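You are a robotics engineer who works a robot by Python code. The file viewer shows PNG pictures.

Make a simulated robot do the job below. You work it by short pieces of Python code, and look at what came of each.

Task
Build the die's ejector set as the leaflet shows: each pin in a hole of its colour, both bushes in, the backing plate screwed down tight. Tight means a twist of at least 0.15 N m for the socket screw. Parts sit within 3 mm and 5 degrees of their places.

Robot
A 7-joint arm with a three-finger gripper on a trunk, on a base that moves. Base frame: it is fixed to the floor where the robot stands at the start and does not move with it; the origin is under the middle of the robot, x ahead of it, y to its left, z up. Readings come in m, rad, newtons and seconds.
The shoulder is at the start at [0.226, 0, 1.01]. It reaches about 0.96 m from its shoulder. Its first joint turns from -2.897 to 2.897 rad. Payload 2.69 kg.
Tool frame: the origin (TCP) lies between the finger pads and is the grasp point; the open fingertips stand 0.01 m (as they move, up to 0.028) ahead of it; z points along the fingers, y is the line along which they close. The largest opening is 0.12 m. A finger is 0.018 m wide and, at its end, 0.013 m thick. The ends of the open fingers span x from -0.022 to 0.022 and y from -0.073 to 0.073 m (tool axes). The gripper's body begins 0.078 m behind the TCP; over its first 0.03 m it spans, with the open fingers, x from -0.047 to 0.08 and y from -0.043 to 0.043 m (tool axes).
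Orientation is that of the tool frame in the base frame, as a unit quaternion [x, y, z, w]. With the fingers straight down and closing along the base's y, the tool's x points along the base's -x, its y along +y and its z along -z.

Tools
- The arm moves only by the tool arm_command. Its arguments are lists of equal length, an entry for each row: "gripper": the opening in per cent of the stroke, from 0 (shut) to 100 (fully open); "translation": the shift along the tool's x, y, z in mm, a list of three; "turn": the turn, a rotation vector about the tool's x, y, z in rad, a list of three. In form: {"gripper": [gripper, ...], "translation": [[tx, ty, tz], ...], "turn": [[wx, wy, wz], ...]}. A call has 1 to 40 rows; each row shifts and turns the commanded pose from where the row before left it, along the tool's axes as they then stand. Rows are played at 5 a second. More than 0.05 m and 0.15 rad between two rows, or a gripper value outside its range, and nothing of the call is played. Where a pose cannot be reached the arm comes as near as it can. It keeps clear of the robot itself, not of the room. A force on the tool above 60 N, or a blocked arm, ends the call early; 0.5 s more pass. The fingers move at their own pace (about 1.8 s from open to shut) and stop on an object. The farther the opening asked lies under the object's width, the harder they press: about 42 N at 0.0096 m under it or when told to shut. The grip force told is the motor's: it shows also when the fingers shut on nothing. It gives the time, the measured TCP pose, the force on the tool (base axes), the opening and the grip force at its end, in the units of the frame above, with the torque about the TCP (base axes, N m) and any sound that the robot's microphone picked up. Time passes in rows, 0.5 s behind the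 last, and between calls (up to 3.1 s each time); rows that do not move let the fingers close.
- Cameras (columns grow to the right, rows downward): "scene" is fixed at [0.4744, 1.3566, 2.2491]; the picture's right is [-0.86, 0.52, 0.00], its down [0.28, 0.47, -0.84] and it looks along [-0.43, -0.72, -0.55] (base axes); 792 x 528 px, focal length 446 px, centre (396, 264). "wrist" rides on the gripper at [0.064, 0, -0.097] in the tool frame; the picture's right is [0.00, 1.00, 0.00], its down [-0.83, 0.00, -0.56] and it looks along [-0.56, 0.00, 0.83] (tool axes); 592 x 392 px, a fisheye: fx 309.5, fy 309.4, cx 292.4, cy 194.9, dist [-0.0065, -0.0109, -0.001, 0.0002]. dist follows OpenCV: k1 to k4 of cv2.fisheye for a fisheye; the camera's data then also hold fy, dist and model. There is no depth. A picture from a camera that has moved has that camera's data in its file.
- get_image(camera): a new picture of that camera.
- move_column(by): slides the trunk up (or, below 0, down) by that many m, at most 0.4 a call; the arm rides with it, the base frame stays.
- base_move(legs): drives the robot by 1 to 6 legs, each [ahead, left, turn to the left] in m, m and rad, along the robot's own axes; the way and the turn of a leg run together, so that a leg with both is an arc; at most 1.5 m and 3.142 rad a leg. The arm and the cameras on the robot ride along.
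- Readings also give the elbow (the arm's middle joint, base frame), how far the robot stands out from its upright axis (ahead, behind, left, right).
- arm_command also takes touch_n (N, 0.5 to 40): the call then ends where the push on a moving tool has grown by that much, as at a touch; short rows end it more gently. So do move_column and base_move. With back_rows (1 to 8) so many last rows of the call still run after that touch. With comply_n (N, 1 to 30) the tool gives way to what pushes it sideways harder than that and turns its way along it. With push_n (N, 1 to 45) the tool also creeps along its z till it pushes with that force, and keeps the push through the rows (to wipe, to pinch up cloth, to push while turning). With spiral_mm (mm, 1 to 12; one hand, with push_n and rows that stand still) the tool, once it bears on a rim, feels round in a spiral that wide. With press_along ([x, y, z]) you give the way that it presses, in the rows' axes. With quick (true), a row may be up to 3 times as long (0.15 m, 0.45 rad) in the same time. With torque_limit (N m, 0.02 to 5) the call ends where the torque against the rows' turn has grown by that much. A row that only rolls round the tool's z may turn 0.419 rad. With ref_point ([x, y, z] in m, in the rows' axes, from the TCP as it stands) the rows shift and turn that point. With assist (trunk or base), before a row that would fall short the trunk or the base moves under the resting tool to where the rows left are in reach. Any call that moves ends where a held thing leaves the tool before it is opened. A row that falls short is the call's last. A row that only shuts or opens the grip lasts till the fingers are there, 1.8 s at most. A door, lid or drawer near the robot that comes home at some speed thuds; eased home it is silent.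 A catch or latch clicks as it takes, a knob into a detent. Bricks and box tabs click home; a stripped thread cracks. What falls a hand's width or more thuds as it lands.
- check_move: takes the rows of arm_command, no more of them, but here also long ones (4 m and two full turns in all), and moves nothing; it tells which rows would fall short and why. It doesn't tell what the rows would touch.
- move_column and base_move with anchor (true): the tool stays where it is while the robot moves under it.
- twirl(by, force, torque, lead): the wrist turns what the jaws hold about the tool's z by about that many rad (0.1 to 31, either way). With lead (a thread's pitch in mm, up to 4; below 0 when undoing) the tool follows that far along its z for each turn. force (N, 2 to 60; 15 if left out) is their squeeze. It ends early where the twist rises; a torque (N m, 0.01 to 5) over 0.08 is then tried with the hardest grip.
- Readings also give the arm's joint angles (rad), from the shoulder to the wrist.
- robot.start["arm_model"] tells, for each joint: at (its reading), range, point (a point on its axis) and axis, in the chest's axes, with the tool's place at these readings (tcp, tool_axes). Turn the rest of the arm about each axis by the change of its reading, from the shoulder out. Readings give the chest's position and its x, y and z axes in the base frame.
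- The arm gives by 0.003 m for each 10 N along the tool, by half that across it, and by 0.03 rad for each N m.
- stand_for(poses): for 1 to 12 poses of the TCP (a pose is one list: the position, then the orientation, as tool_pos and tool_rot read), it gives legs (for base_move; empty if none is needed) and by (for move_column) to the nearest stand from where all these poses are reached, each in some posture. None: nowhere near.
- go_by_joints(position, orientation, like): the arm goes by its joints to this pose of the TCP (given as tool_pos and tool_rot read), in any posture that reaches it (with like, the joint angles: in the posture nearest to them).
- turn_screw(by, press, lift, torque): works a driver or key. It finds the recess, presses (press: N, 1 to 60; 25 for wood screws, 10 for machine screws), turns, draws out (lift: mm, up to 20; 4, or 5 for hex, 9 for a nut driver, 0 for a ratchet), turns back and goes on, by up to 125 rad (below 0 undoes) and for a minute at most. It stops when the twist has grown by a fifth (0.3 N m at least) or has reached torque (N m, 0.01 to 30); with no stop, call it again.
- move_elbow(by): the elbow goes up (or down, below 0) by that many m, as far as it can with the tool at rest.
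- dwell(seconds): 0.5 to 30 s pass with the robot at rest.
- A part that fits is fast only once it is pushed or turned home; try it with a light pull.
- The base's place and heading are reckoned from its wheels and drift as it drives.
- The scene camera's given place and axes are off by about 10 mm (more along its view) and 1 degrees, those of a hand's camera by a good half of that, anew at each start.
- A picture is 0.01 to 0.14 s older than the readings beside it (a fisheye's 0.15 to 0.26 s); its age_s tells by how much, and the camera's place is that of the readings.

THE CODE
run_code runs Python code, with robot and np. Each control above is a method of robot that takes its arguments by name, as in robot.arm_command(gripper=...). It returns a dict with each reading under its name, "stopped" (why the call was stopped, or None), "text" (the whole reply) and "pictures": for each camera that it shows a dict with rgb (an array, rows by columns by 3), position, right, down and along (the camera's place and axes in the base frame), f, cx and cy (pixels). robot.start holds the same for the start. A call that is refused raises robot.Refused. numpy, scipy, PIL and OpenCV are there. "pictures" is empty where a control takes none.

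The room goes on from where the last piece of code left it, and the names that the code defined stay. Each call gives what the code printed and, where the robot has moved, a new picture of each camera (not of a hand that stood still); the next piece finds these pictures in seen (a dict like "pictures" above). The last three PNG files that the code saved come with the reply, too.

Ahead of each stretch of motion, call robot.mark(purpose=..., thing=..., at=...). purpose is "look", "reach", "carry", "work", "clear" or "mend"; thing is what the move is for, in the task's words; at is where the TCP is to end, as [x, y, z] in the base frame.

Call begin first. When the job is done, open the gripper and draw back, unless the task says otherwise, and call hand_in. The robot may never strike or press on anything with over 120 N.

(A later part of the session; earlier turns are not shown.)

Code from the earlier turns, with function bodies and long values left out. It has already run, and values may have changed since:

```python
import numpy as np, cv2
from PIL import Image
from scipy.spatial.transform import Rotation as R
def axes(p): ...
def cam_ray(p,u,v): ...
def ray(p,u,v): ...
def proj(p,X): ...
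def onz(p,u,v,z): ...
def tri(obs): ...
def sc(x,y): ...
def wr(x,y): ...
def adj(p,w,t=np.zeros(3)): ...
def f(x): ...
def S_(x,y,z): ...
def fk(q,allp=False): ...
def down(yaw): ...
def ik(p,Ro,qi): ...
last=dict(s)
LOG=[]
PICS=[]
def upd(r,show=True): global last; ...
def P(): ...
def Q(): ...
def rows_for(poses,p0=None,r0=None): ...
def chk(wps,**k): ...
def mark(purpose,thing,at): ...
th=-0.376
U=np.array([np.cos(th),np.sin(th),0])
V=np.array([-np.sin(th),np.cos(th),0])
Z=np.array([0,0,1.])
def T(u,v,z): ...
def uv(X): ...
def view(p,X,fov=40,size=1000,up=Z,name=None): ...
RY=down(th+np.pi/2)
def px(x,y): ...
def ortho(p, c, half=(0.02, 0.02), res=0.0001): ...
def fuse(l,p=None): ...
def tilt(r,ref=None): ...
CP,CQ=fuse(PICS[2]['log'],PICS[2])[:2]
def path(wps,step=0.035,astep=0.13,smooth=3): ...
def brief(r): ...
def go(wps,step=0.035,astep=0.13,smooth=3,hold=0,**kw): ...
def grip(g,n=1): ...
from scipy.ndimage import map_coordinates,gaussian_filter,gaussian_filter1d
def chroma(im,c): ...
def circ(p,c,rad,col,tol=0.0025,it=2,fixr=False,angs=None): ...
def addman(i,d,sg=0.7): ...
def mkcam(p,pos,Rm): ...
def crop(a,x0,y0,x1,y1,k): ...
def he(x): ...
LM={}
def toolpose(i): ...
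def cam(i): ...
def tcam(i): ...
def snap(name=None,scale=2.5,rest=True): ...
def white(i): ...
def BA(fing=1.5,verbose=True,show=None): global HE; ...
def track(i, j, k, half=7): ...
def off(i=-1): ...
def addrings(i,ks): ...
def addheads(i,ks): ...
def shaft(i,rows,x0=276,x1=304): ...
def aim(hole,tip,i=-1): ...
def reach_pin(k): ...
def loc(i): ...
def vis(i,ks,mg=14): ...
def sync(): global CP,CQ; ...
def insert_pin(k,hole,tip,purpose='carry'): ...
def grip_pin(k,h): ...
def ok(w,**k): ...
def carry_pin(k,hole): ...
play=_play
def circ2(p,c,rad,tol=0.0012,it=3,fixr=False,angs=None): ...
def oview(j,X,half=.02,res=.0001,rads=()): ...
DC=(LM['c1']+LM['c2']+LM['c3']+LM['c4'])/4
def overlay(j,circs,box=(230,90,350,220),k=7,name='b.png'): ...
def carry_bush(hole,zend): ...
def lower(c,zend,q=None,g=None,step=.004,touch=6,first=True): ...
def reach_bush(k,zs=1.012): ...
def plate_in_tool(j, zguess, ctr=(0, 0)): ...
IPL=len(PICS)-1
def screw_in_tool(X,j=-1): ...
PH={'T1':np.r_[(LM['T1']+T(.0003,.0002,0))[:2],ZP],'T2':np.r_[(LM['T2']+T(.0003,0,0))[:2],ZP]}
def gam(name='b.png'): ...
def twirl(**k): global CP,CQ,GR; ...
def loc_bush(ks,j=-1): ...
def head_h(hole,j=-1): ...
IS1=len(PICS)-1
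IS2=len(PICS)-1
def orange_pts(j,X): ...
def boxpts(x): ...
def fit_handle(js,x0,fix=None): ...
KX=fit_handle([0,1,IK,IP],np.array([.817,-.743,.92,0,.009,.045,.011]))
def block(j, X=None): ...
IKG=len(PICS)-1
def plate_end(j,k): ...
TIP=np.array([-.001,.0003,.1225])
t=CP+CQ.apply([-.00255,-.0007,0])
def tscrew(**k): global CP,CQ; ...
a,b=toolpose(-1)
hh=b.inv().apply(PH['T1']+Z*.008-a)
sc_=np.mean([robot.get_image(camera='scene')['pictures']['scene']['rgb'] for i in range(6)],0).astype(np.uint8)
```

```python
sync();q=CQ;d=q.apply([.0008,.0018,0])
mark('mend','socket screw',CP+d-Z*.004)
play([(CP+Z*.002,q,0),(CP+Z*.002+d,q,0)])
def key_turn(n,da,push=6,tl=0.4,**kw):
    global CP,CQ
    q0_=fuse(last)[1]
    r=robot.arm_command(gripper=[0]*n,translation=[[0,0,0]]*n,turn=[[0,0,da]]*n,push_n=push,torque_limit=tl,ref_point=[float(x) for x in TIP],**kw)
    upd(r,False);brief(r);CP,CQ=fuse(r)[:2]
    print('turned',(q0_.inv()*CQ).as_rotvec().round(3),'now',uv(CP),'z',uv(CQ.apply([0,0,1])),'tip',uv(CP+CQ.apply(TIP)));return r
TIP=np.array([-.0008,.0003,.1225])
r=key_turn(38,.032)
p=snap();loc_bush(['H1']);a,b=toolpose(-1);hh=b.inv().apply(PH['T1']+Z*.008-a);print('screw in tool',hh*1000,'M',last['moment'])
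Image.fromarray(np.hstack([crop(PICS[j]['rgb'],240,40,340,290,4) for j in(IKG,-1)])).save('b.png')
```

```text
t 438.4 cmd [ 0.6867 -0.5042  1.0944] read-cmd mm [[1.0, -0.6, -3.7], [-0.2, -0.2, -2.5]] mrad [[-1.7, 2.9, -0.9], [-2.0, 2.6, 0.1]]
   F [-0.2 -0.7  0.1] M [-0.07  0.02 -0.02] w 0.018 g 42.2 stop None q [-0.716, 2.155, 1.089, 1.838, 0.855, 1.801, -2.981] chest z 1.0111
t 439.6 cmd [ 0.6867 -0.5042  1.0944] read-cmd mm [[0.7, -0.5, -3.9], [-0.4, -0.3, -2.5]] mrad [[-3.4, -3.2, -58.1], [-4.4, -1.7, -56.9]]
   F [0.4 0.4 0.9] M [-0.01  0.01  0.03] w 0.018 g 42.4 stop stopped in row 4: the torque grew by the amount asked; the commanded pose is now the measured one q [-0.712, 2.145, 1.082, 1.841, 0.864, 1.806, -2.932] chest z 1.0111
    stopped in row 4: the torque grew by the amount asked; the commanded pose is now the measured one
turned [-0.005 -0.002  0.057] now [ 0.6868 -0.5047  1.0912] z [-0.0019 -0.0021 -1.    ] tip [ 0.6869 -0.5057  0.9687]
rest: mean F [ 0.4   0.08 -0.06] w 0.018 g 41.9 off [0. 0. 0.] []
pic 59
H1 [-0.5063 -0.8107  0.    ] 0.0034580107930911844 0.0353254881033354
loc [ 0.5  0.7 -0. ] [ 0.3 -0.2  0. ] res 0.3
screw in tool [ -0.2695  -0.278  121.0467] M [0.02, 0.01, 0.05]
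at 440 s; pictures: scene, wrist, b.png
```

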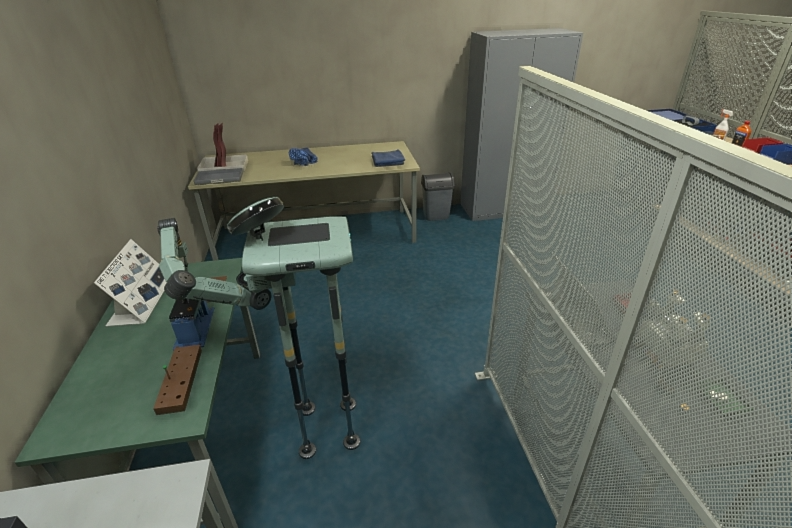

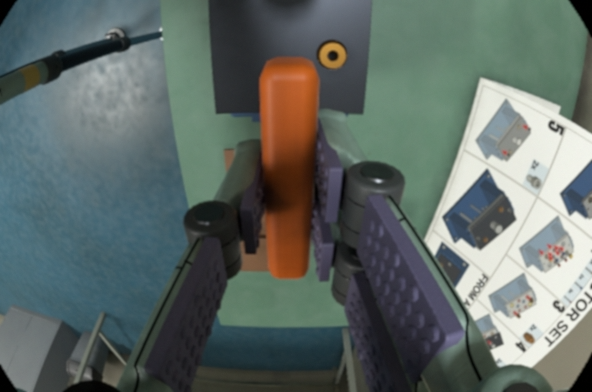

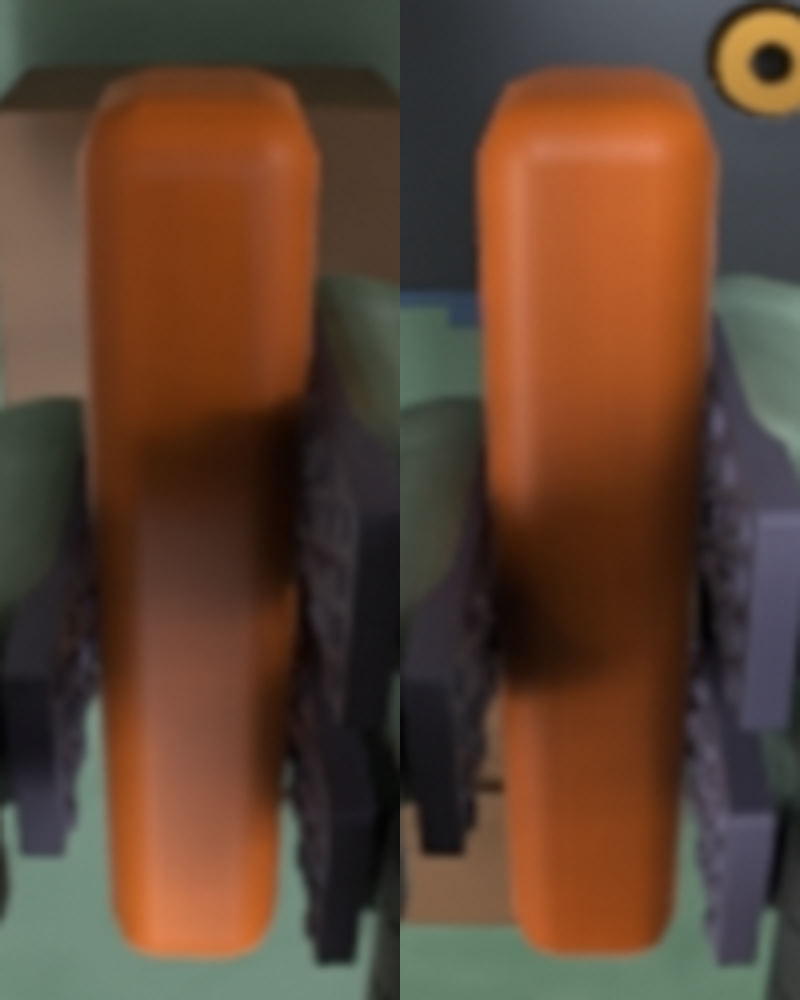

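```python
def key_rows(turns,push=6,tl=None):
    global CP,CQ
    q0_=fuse(last)[1];n=len(turns);kw={} if tl is None else dict(torque_limit=tl)
    if push: kw['push_n']=push
    r=robot.arm_command(gripper=[0]*n,translation=[[0,0,0]]*n,turn=[[0,0,float(a)] for a in turns],ref_point=[float(x) for x in TIP],**kw)
    upd(r,False);brief(r);CP,CQ=fuse(r)[:2]
    print('turned',(q0_.inv()*CQ).as_rotvec().round(3),'now',uv(CP),'z',uv(CQ.apply([0,0,1])),'tip',uv(CP+CQ.apply(TIP)));return r
mark('work','socket screw',CP-Z*.003)
r=key_rows([0]*6)
r=key_rows([.008]*25,tl=.4)
```

```text
t 441.4 cmd [ 0.6868 -0.5047  1.0912] read-cmd mm [[0.3, -0.1, -0.8], [-0.3, 0.7, 0.5]] mrad [[-0.6, -2.4, -0.6], [0.2, -1.6, 1.6]]
   F [-0.5  1.2  4.4] M [ 0.04 -0.06  0.02] w 0.018 g 41.9 stop None q [-0.714, 2.145, 1.082, 1.843, 0.866, 1.805, -2.932] chest z 1.0112
    mean force: [0.31, 0.11, 4.57]
turned [-0.002 -0.    -0.   ] now [ 0.6868 -0.5043  1.0911] z [ 0.0001 -0.0024 -1.    ] tip [ 0.6871 -0.5054  0.9686]
t 443.3 cmd [ 0.6868 -0.5043  1.0911] read-cmd mm [[-0.0, -0.6, -1.0], [-0.9, 0.3, 0.4]] mrad [[-1.5, -2.1, -11.0], [-0.5, -2.6, -10.3]]
   F [ 0.8 -0.1 -0.6] M [ 0.   -0.01  0.2 ] w 0.018 g 42.2 stop stopped in row 5: the torque grew by the amount asked; the commanded pose is now the measured one q [-0.716, 2.145, 1.079, 1.847, 0.867, 1.803, -2.923] chest z 1.0111
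    stopped in row 5: the torque grew by the amount asked; the commanded pose is now the measured one
turned [-0.002 -0.001  0.011] now [ 0.6864 -0.5045  1.0908] z [ 0.0024 -0.0034 -1.    ] tip [ 0.687  -0.5057  0.9683]
at 443 s; pictures: scene, wrist
```

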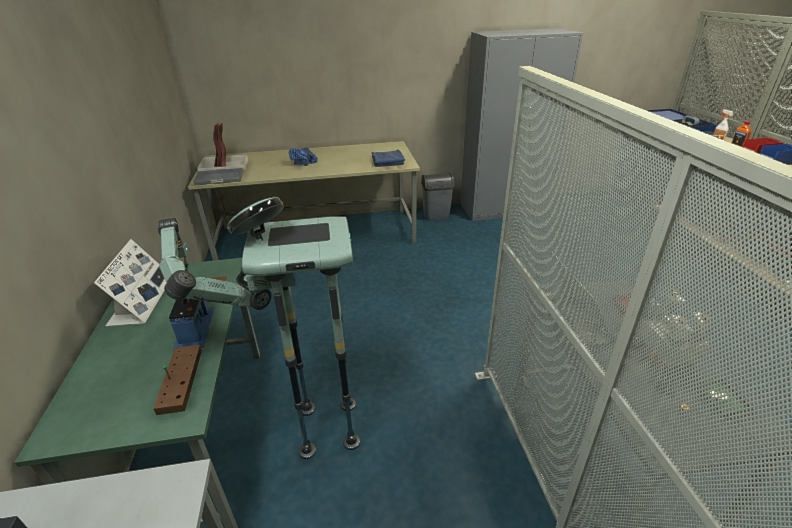

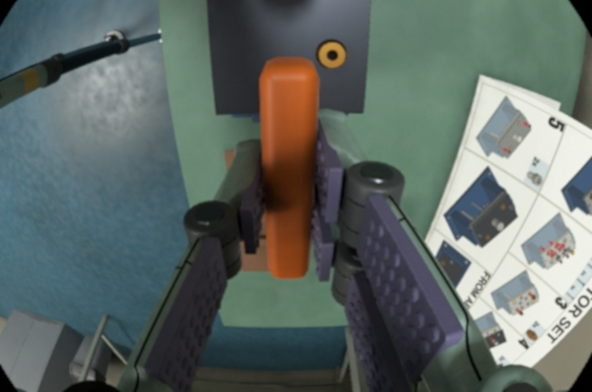

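```python
def enh(im):
    g=im.astype(float);lo,hi=np.percentile(g,[1,99.5]);return (255*np.clip((g-lo)/(hi-lo),0,1)**.8).astype(np.uint8)
def ov(j,X): return enh(ortho(cam(j),X,(.009,.009),.00004))
Image.fromarray(np.vstack([np.hstack([ov(IS1,PH['T1']+Z*.0075),ov(IS2,PH['T2']+Z*.0075),ov(52,PH['T2']+Z*.0095)]),np.hstack([ov(49,LM['s2']),ov(44,LM['s1']),ov(47,PH['T1']+Z*.012)])])).save('a.png')
print(np.degrees((CQ*down(th).inv()).as_rotvec()))
Image.fromarray(enh(view(cam(52),PH['T1']+Z*.004,10,700))).save('b.png')
```

```text
[ -0.1366  -0.2292 -90.7692]
at 443 s; pictures: a.png, b.png
```

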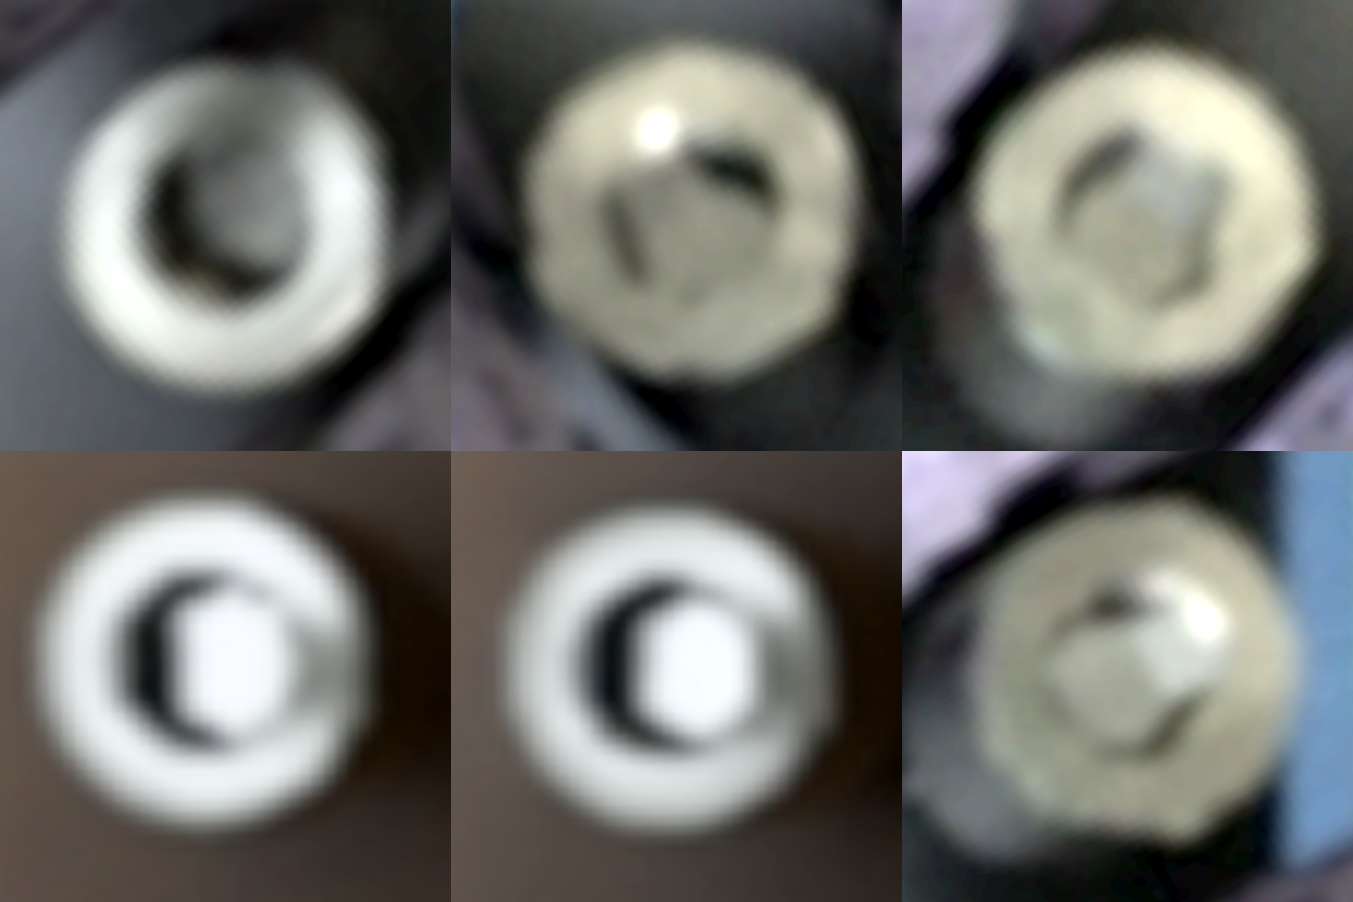

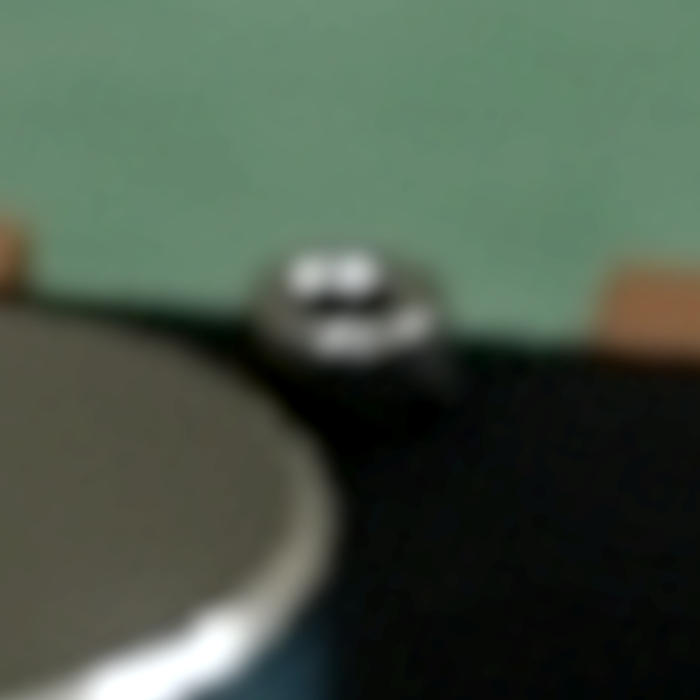

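```python
TIP=np.array([-.0005,-.0001,.1245])
S2=PH['T2']+T(.0003,-.0005,.008);yw=lambda d:down(th+np.radians(d))
R3_=yw(114);t=S2-R3_.apply(TIP);t[2]=1.099;a=CP.copy();q=R.from_euler('z',.035)*CQ
mark('carry','hex key',t)
w=[(a+Z*.001,q,0,.001),(a+Z*.014,q,0,.007),(T(.728,-.45,1.108),yw(222),0),(T(.728,-.375,1.108),yw(165),0),(t+Z*.008,R3_,0),(t,R3_,0,.005)]
print(len(path(w,astep=.14)))
go(w,astep=.14)
p=snap('a.png');loc_bush(['H2']);a,b=toolpose(-1);hh=b.inv().apply(S2-a);print('screw in tool',hh*1000,'z axis',uv(b.apply([0,0,1])),uv(a))
Image.fromarray(np.hstack([crop(PICS[j]['rgb'],240,40,340,290,4) for j in(IKG,-1)])).save('b.png')
```

```text
27
t 449.1 cmd [ 0.6862 -0.322   1.099 ] read-cmd mm [[0.4, -0.1, 0.0], [1.6, 1.9, 0.6]] mrad [[-1.1, 2.6, -6.1], [-3.1, 1.5, -3.3]]
   F [ 0.1  0.4 -0.2] M [0.03 0.   0.02] w 0.018 g 41.6 stop None q [-1.175, 1.991, 0.916, 1.923, 0.897, 1.96, 0.124] chest z 1.0111
rest: mean F [ 0.2  -0.17 -0.49] w 0.018 g 41.7 off [ 0.9  0.8 -0.1] []
pic 60
H2 [-0.5544  0.58    0.    ] 0.003391062102225103 0.05290002119496553
loc [ 0.5 -0.5 -0.1] [-0.2 -0.3  0.1] res 0.3
screw in tool [ -0.5521   1.0472 128.9333] z axis [-0.0019 -0.001  -1.    ] [ 0.6875 -0.3215  1.0988]
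at 450 s; pictures: scene, wrist, a.png, b.png
```

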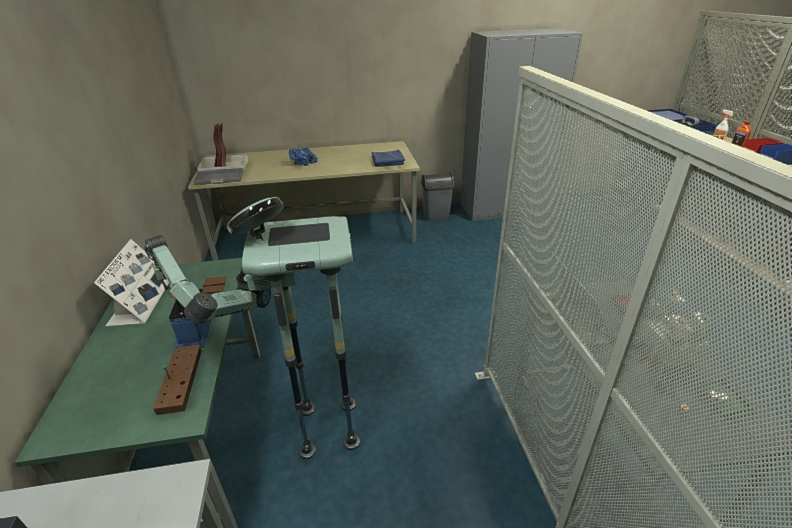

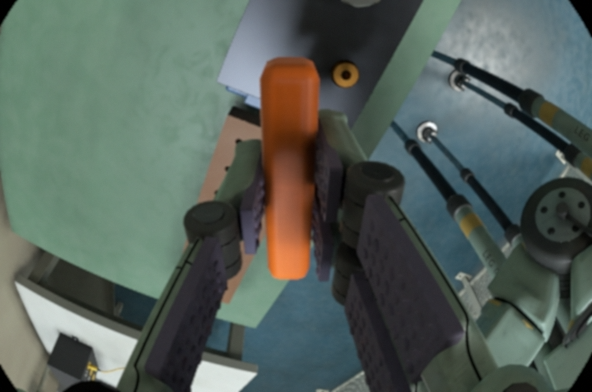

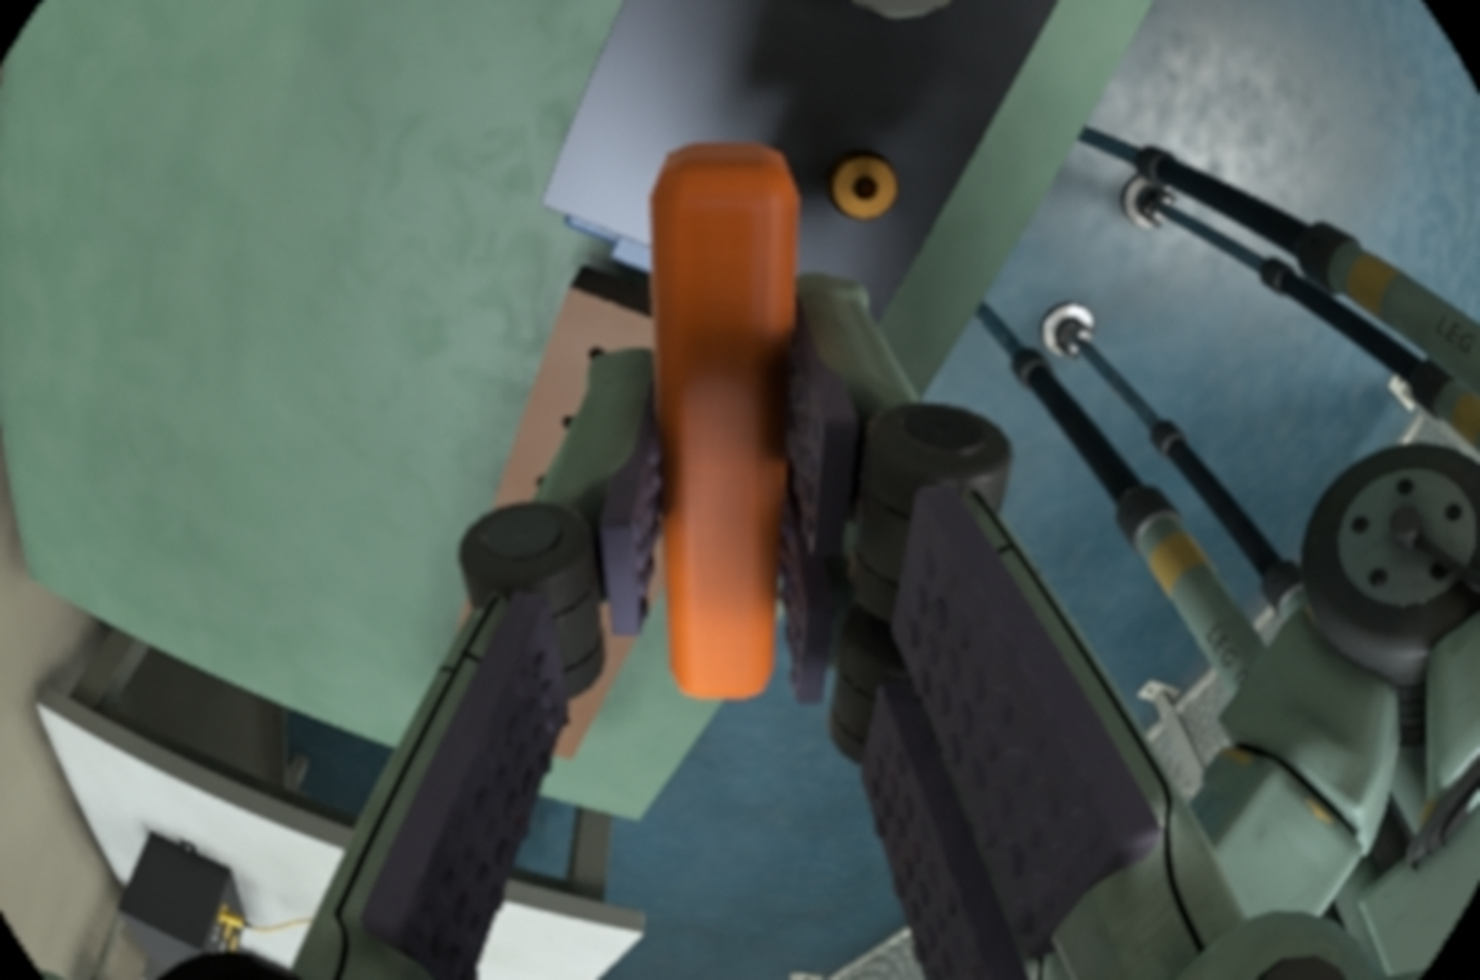

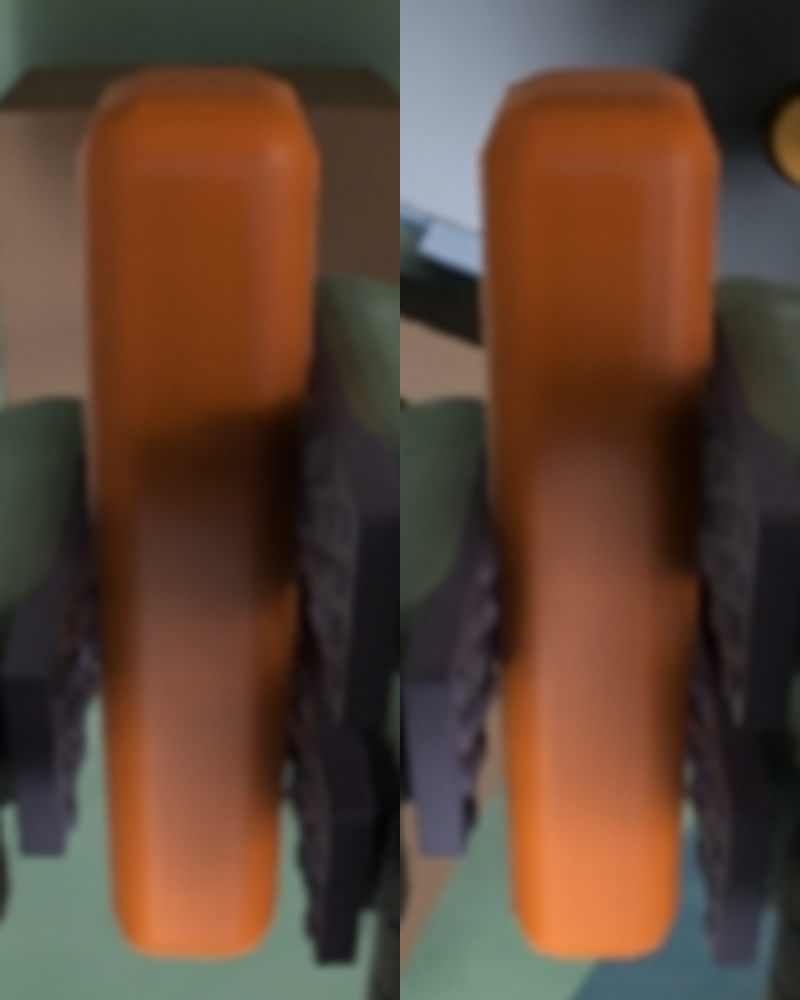

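```python
sync();q=R.from_euler('z',np.radians(-7))*CQ;c=S2-q.apply(TIP)
mark('work','socket screw',np.r_[c[:2],1.091])
r=lower(c,1.089,q=q,step=.0015,touch=3)
p=snap();loc_bush(['H2']);a,b=toolpose(-1);hh=b.inv().apply(S2-a);print('screw in tool',hh*1000,uv(a))
```

```text
t 451.7 cmd [ 0.6864 -0.3219  1.089 ] read-cmd mm [[1.0, 0.3, -0.7], [1.0, 1.1, 0.3]] mrad [[1.6, 4.3, 1.3], [-0.4, 4.7, 1.6]]
   F [-0.7  1.  -0.5] M [ 0.1   0.1  -0.02] w 0.018 g 41.9 stop None q [-1.154, 1.951, 0.916, 1.946, 0.92, 1.974, 0.215] chest z 1.0112
rest: mean F [-0.58  0.06 -0.12] w 0.018 g 41.7 off [ 0.6  0.5 -0.4] []
pic 61
H2 [-0.0486  0.9654  0.    ] 0.0034611389878022084 0.04835455771737504
loc [ 0.  -0.9 -0. ] [-0.3  0.   0.1] res 0.3
screw in tool [ -0.465   -0.2873 118.6886] [ 0.6865 -0.3219  1.0886]
at 452 s; pictures: scene, wrist
```

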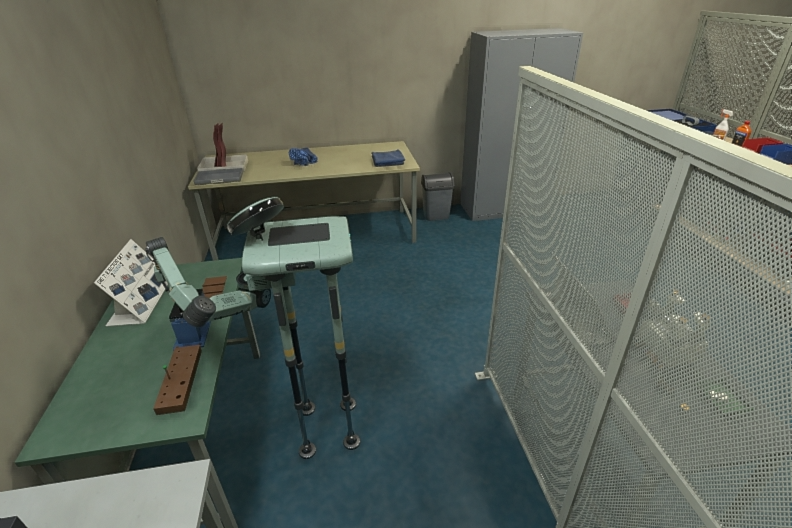

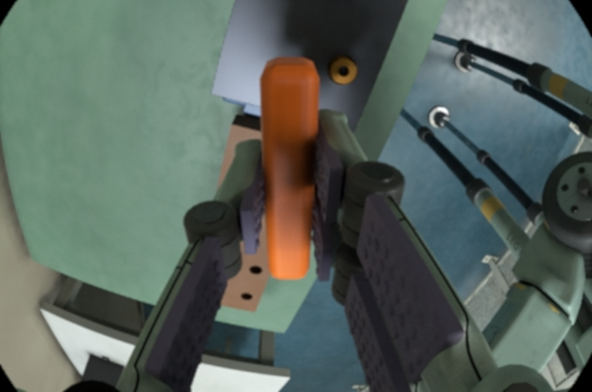

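```python
r=key_rows([0]*3+[.016]*35,tl=.4)
p=snap();print(last['moment'])
```

```text
t 457.5 cmd [ 0.6864 -0.3219  1.089 ] read-cmd mm [[0.1, 1.9, -1.2], [0.6, 0.8, -1.1]] mrad [[-1.4, 3.3, -260.7], [-3.3, 3.0, -261.1]]
   F [-2.9 -0.4 -0.5] M [0.02 0.13 0.2 ] w 0.018 g 42.2 stop stopped in row 21: the torque grew by the amount asked; the commanded pose is now the measured one q [-1.11, 1.894, 0.885, 1.951, 0.949, 2.026, 0.431] chest z 1.0111
    stopped in row 21: the torque grew by the amount asked; the commanded pose is now the measured one
turned [-0.002  0.001  0.261] now [ 0.6867 -0.3206  1.0878] z [-0.0055 -0.0021 -1.    ] tip [ 0.6861 -0.3204  0.9633]
rest: mean F [-2.51 -0.06 -0.51] w 0.018 g 41.6 off [ 0.1  0.1 -0.2] []
pic 62
[0.08, 0.09, 0.19]
at 458 s; pictures: scene, wrist
```

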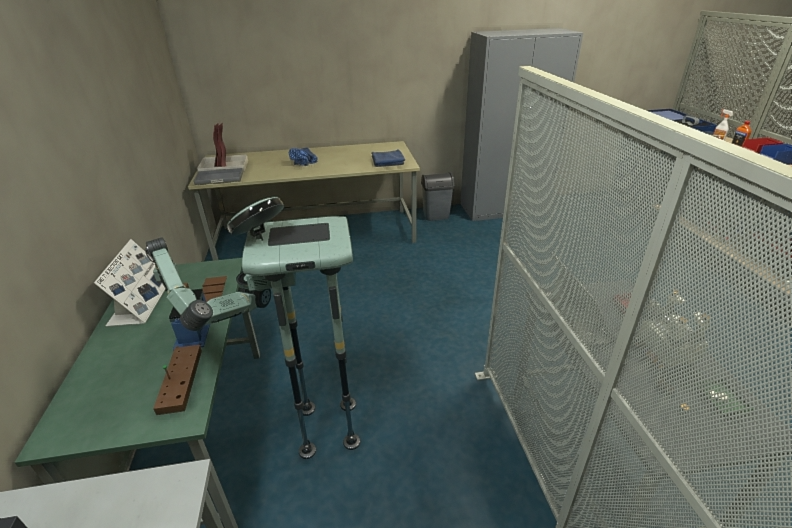

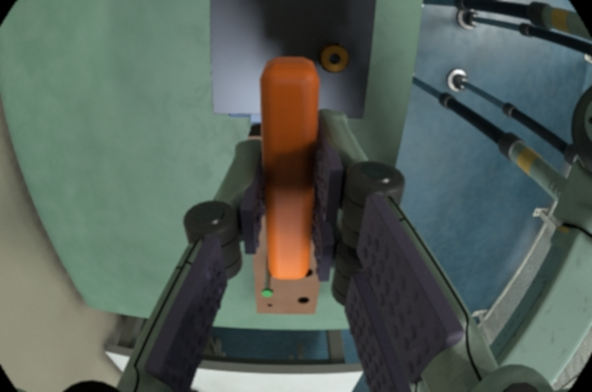

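```python
sync();TIP=np.array([-.0005,-.0001,.1225]);KH=T(.8171,-.7421,.843)
a=CP.copy();q=R.from_euler('z',.045)*CQ;t=KH-RY.apply(TIP)+Z*.005
mark('carry','hex key',np.r_[t[:2],.9276])
w=[(a+Z*.001-U*.0005,q,0,.0012),(a+Z*.016,q,0,.008),(T(.735,-.37,1.108),RY,0),(T(.79,-.55,1.10),RY,0,.04),(np.r_[t[:2],1.01],RY,0,.04),(t,RY,0,.015)]
go(w)
p=snap('a.png');h=block(-1)
Image.fromarray(np.hstack([crop(PICS[j]['rgb'],240,40,340,290,4) for j in(IKG,-1)])).save('c.png')
```

```text
t 462.4 cmd [ 0.817  -0.7426  0.9705] read-cmd mm [[-0.6, -0.6, -0.3], [-1.5, -0.9, -0.2]] mrad [[-0.6, -4.4, -5.5], [0.7, -4.2, -7.4]]
   F [-1.  -0.6 -0.6] M [ 0.01  0.01 -0.03] w 0.018 g 41.8 stop None q [0.12, 1.944, 1.587, 1.126, 1.229, 1.714, 0.311] chest z 1.0115
rest: mean F [-0.2   0.23 -0.62] w 0.018 g 41.8 off [-1.  -0.8 -0.8] []
pic 63
block 96 697 93 692 [ 0.8174 -0.7413  0.843 ] in tool [ -1.6353  -1.4402 126.5996] tilt [ 0.0005 -0.0034 -0.0065]
at 463 s; pictures: scene, wrist, a.png, b.png, c.png
```

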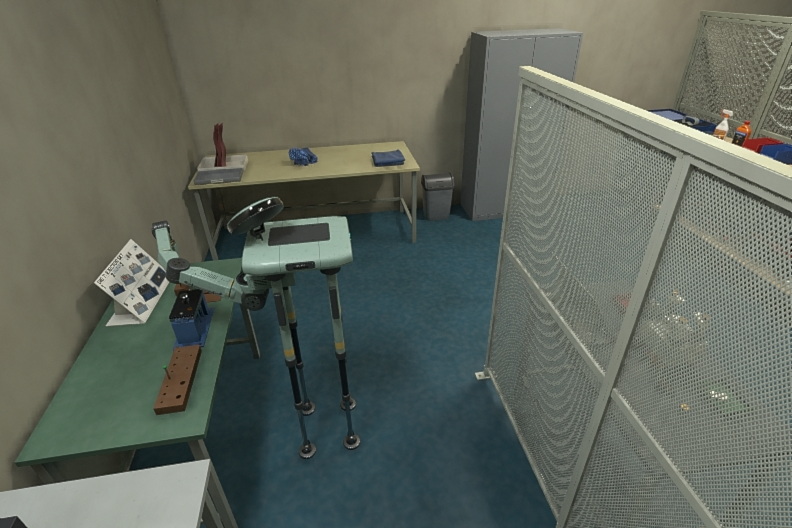

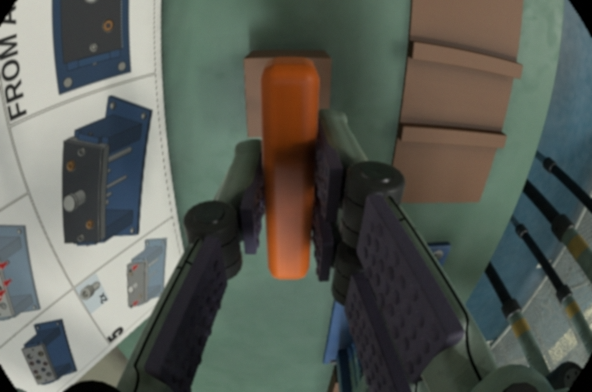

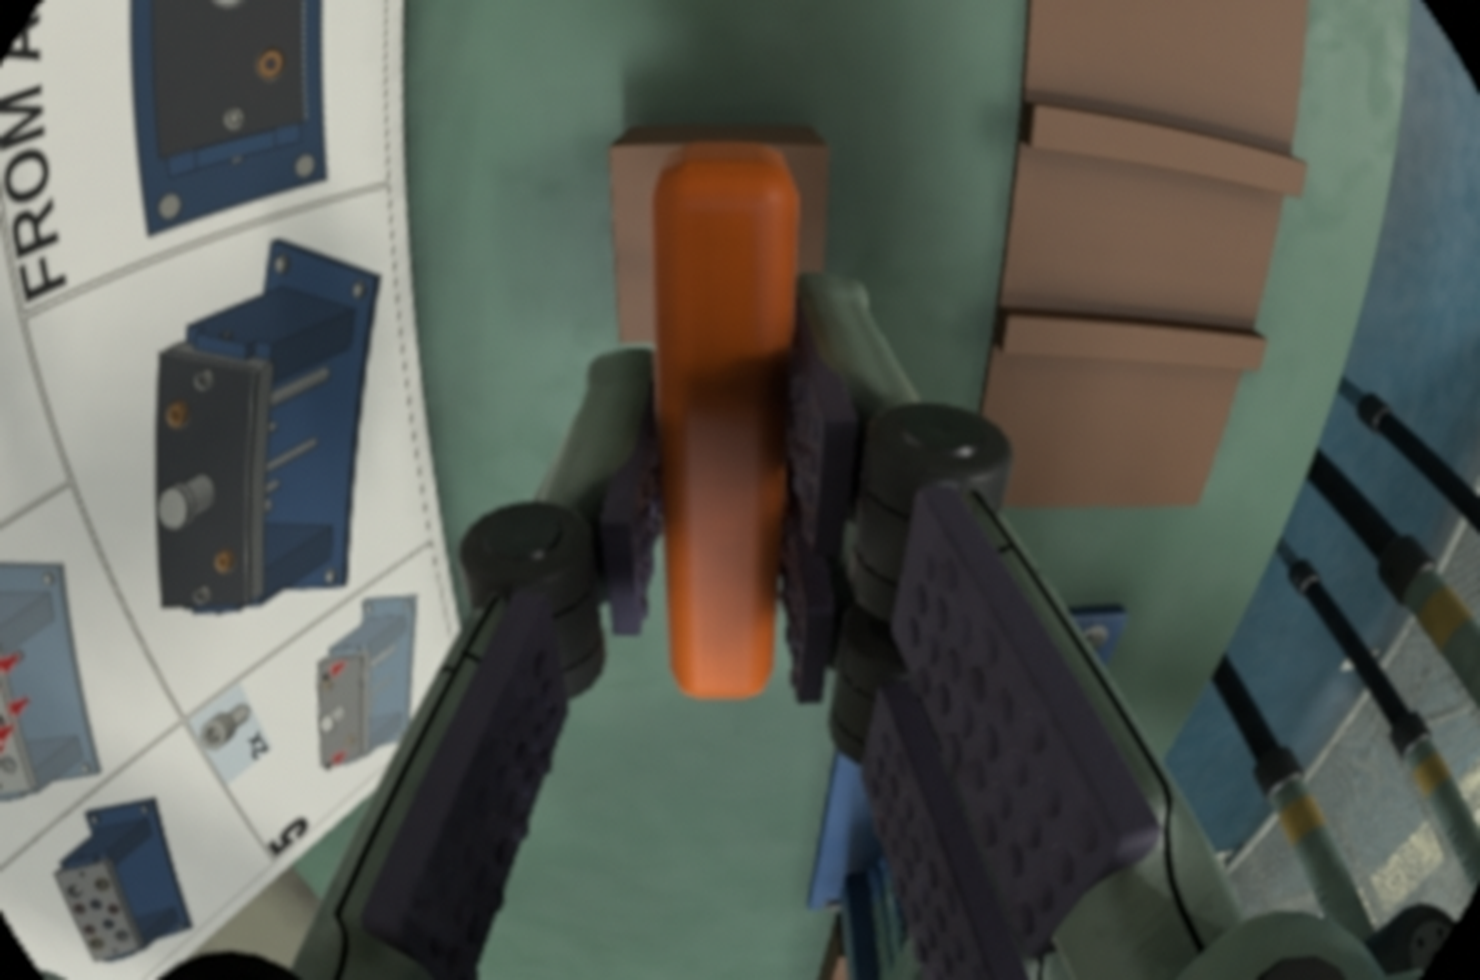

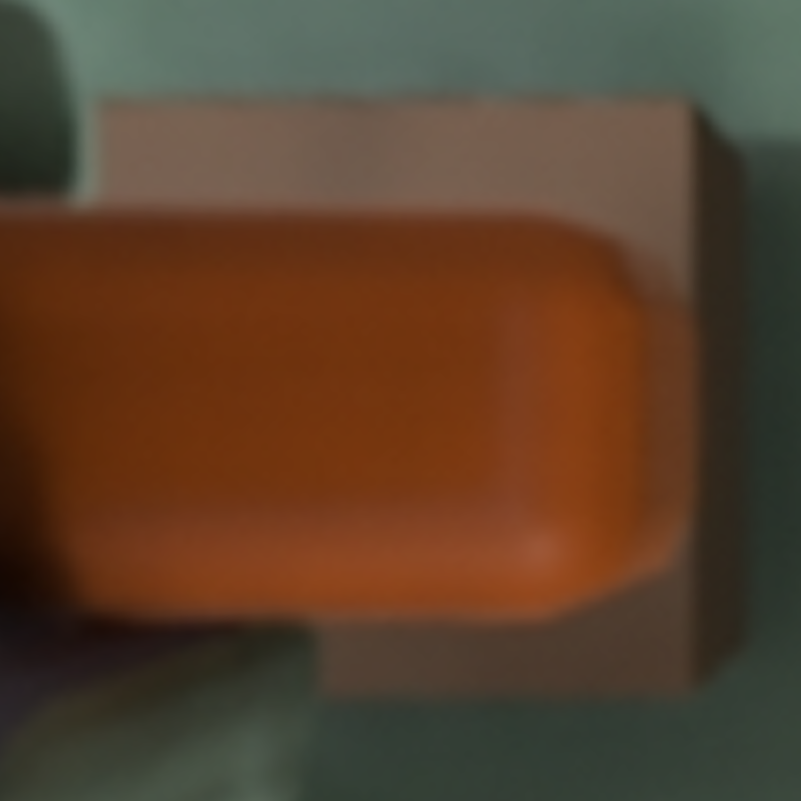

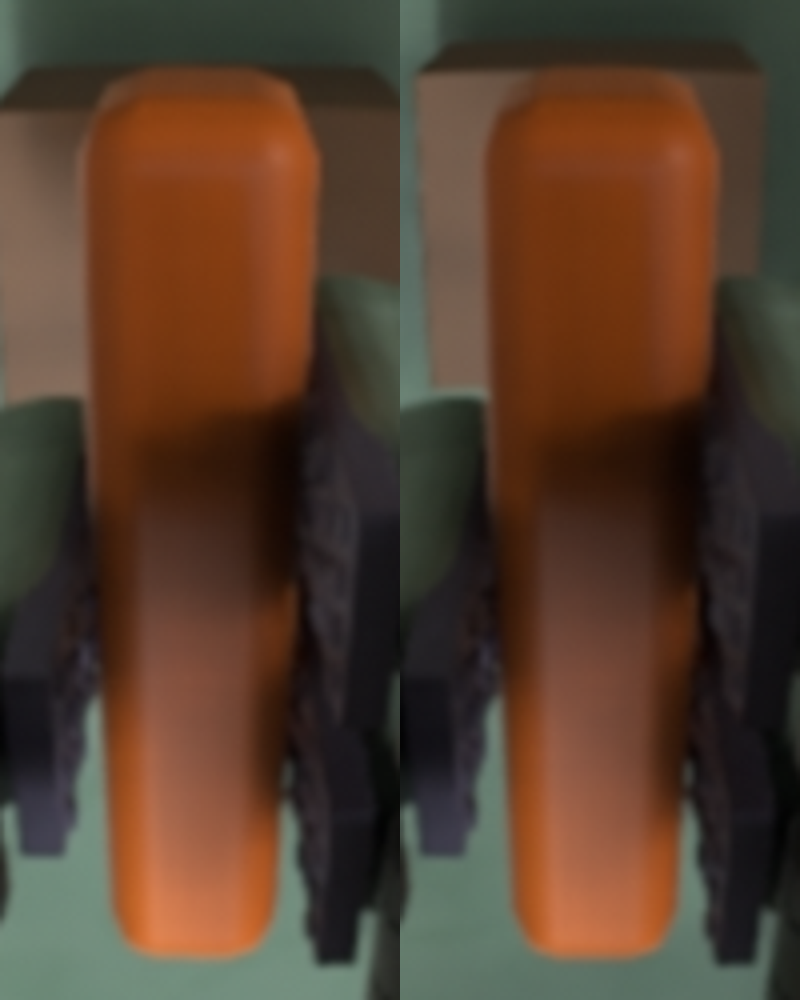

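```python
sync();c=CP+CQ.apply([h[0]+.0006,h[1]+.0001,0])
r=lower(c,.9265,step=.004,touch=4)
p=snap();print(uv(toolpose(-1)[0]))
```

```text
t 465.7 cmd [ 0.8169 -0.742   0.9265] read-cmd mm [[-0.1, -0.2, 0.3], [-0.4, 0.1, 0.9]] mrad [[-1.1, -1.0, 1.1], [0.4, -0.2, -0.7]]
   F [ 1.3 -0.5 -1.4] M [0.01 0.02 0.  ] w 0.018 g 42.1 stop None q [0.093, 1.892, 1.613, 1.196, 1.26, 1.649, 0.284] chest z 1.0115
rest: mean F [ 0.14  0.39 -0.67] w 0.018 g 42.1 off [-0.4 -0.1  0.6] []
pic 64
[ 0.8168 -0.7417  0.9276]
at 466 s; pictures: scene, wrist
```

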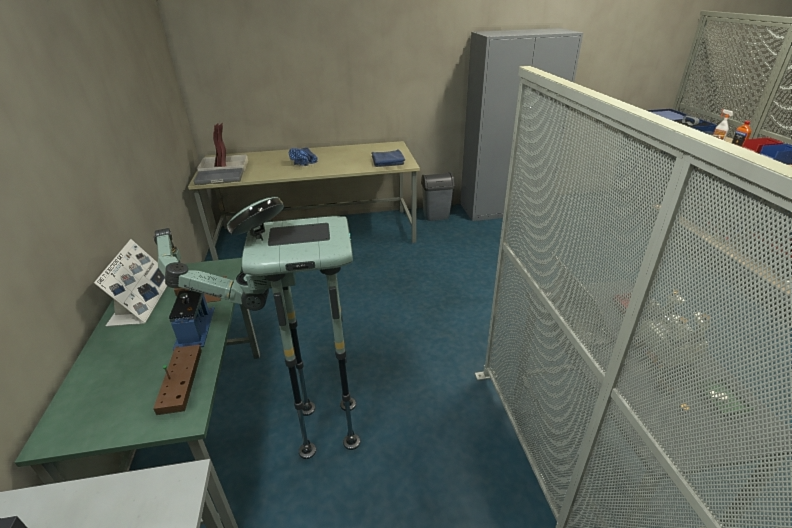

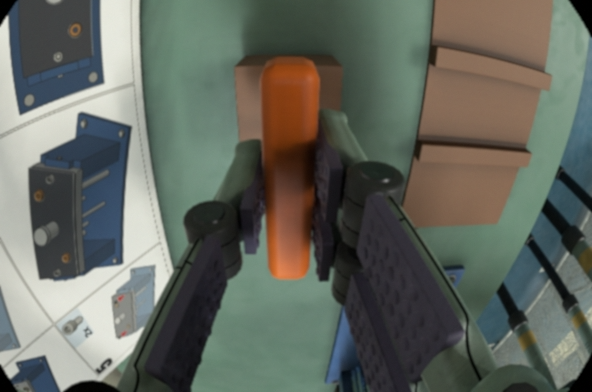

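```python
sync();e=T(.64,-.63,1.07)
mark('clear','hex key',e)
grip(35)
go([(CP+Z*.06,RY,35,.02),(e,down(th+np.radians(80)),100,.035)])
p=snap('a.png');loc_bush(['H1','H2']);j=len(PICS)-1
def vov(j,X,fov,circs):
    c_=cam(j);im=enh(view(c_,X,fov,640)).copy();o=c_['position'];a=(X-o)/np.linalg.norm(X-o);rt=np.cross(a,Z);rt/=np.linalg.norm(rt);dn=np.cross(a,rt);f=320/np.tan(np.radians(fov/2))
    for C_,rr,col in circs:
        for an in np.linspace(0,2*np.pi,30):
            d=C_+rr*(np.cos(an)*U+np.sin(an)*V)-o;cv2.circle(im,(int(320+f*(d@rt)/(d@a)),int(320+f*(d@dn)/(d@a))),1,col,-1)
    return im
Image.fromarray(np.hstack([vov(j,X+Z*.004,f_,[(X,.0065,(255,0,255)),(X+Z*.008,.0065,(0,255,0))]) for X,f_ in((PH['T1'],12),(S2-Z*.008,8))])).save('b.png')
view(cam(j),DC,50,1000,name='c.png');
```

```text
t 466.9 cmd [ 0.8168 -0.7417  0.9276] read-cmd mm [[-0.1, -0.5, -0.8], [-0.4, -0.1, -0.2]] mrad [[-0.4, -0.3, 1.5], [1.1, 0.4, -0.2]]
   F [ 0.3 -0.2  0.6] M [-0.01  0.05  0.03] w 0.0415 g 0.0 stop None q [0.093, 1.892, 1.613, 1.196, 1.26, 1.649, 0.284] chest z 1.0115
    mean force: [-0.41, 0.13, -0.41]
t 470.0 cmd [ 0.64 -0.63  1.07] read-cmd mm [[-0.9, -0.7, 0.1], [-0.5, -0.7, 0.8]] mrad [[-5.6, -0.6, 1.9], [-2.9, 0.2, 2.1]]
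   F [-0.4 -0.1  0.3] M [-0.03 -0.03 -0.01] w 0.12 g 0.0 stop None q [-0.283, 2.072, 1.147, 1.792, 0.97, 1.817, 0.047] chest z 1.0124
rest: mean F [0.04 0.14 0.03] w 0.12 g 0.1 off [-0.5 -1.2  0.3] []
pic 65
H1 [-0.2712 -1.5042  0.    ] 0.0030836209577239054 0.11459219569992118
H2 [-0.1217 -2.0074  0.    ] 0.0031054493218910127 0.10208479717782432
loc [-0.1  0.5  0.6] [ 0.7 -0.1  0. ] res 0.4
at 471 s; pictures: scene, wrist, a.png, b.png, c.png
```

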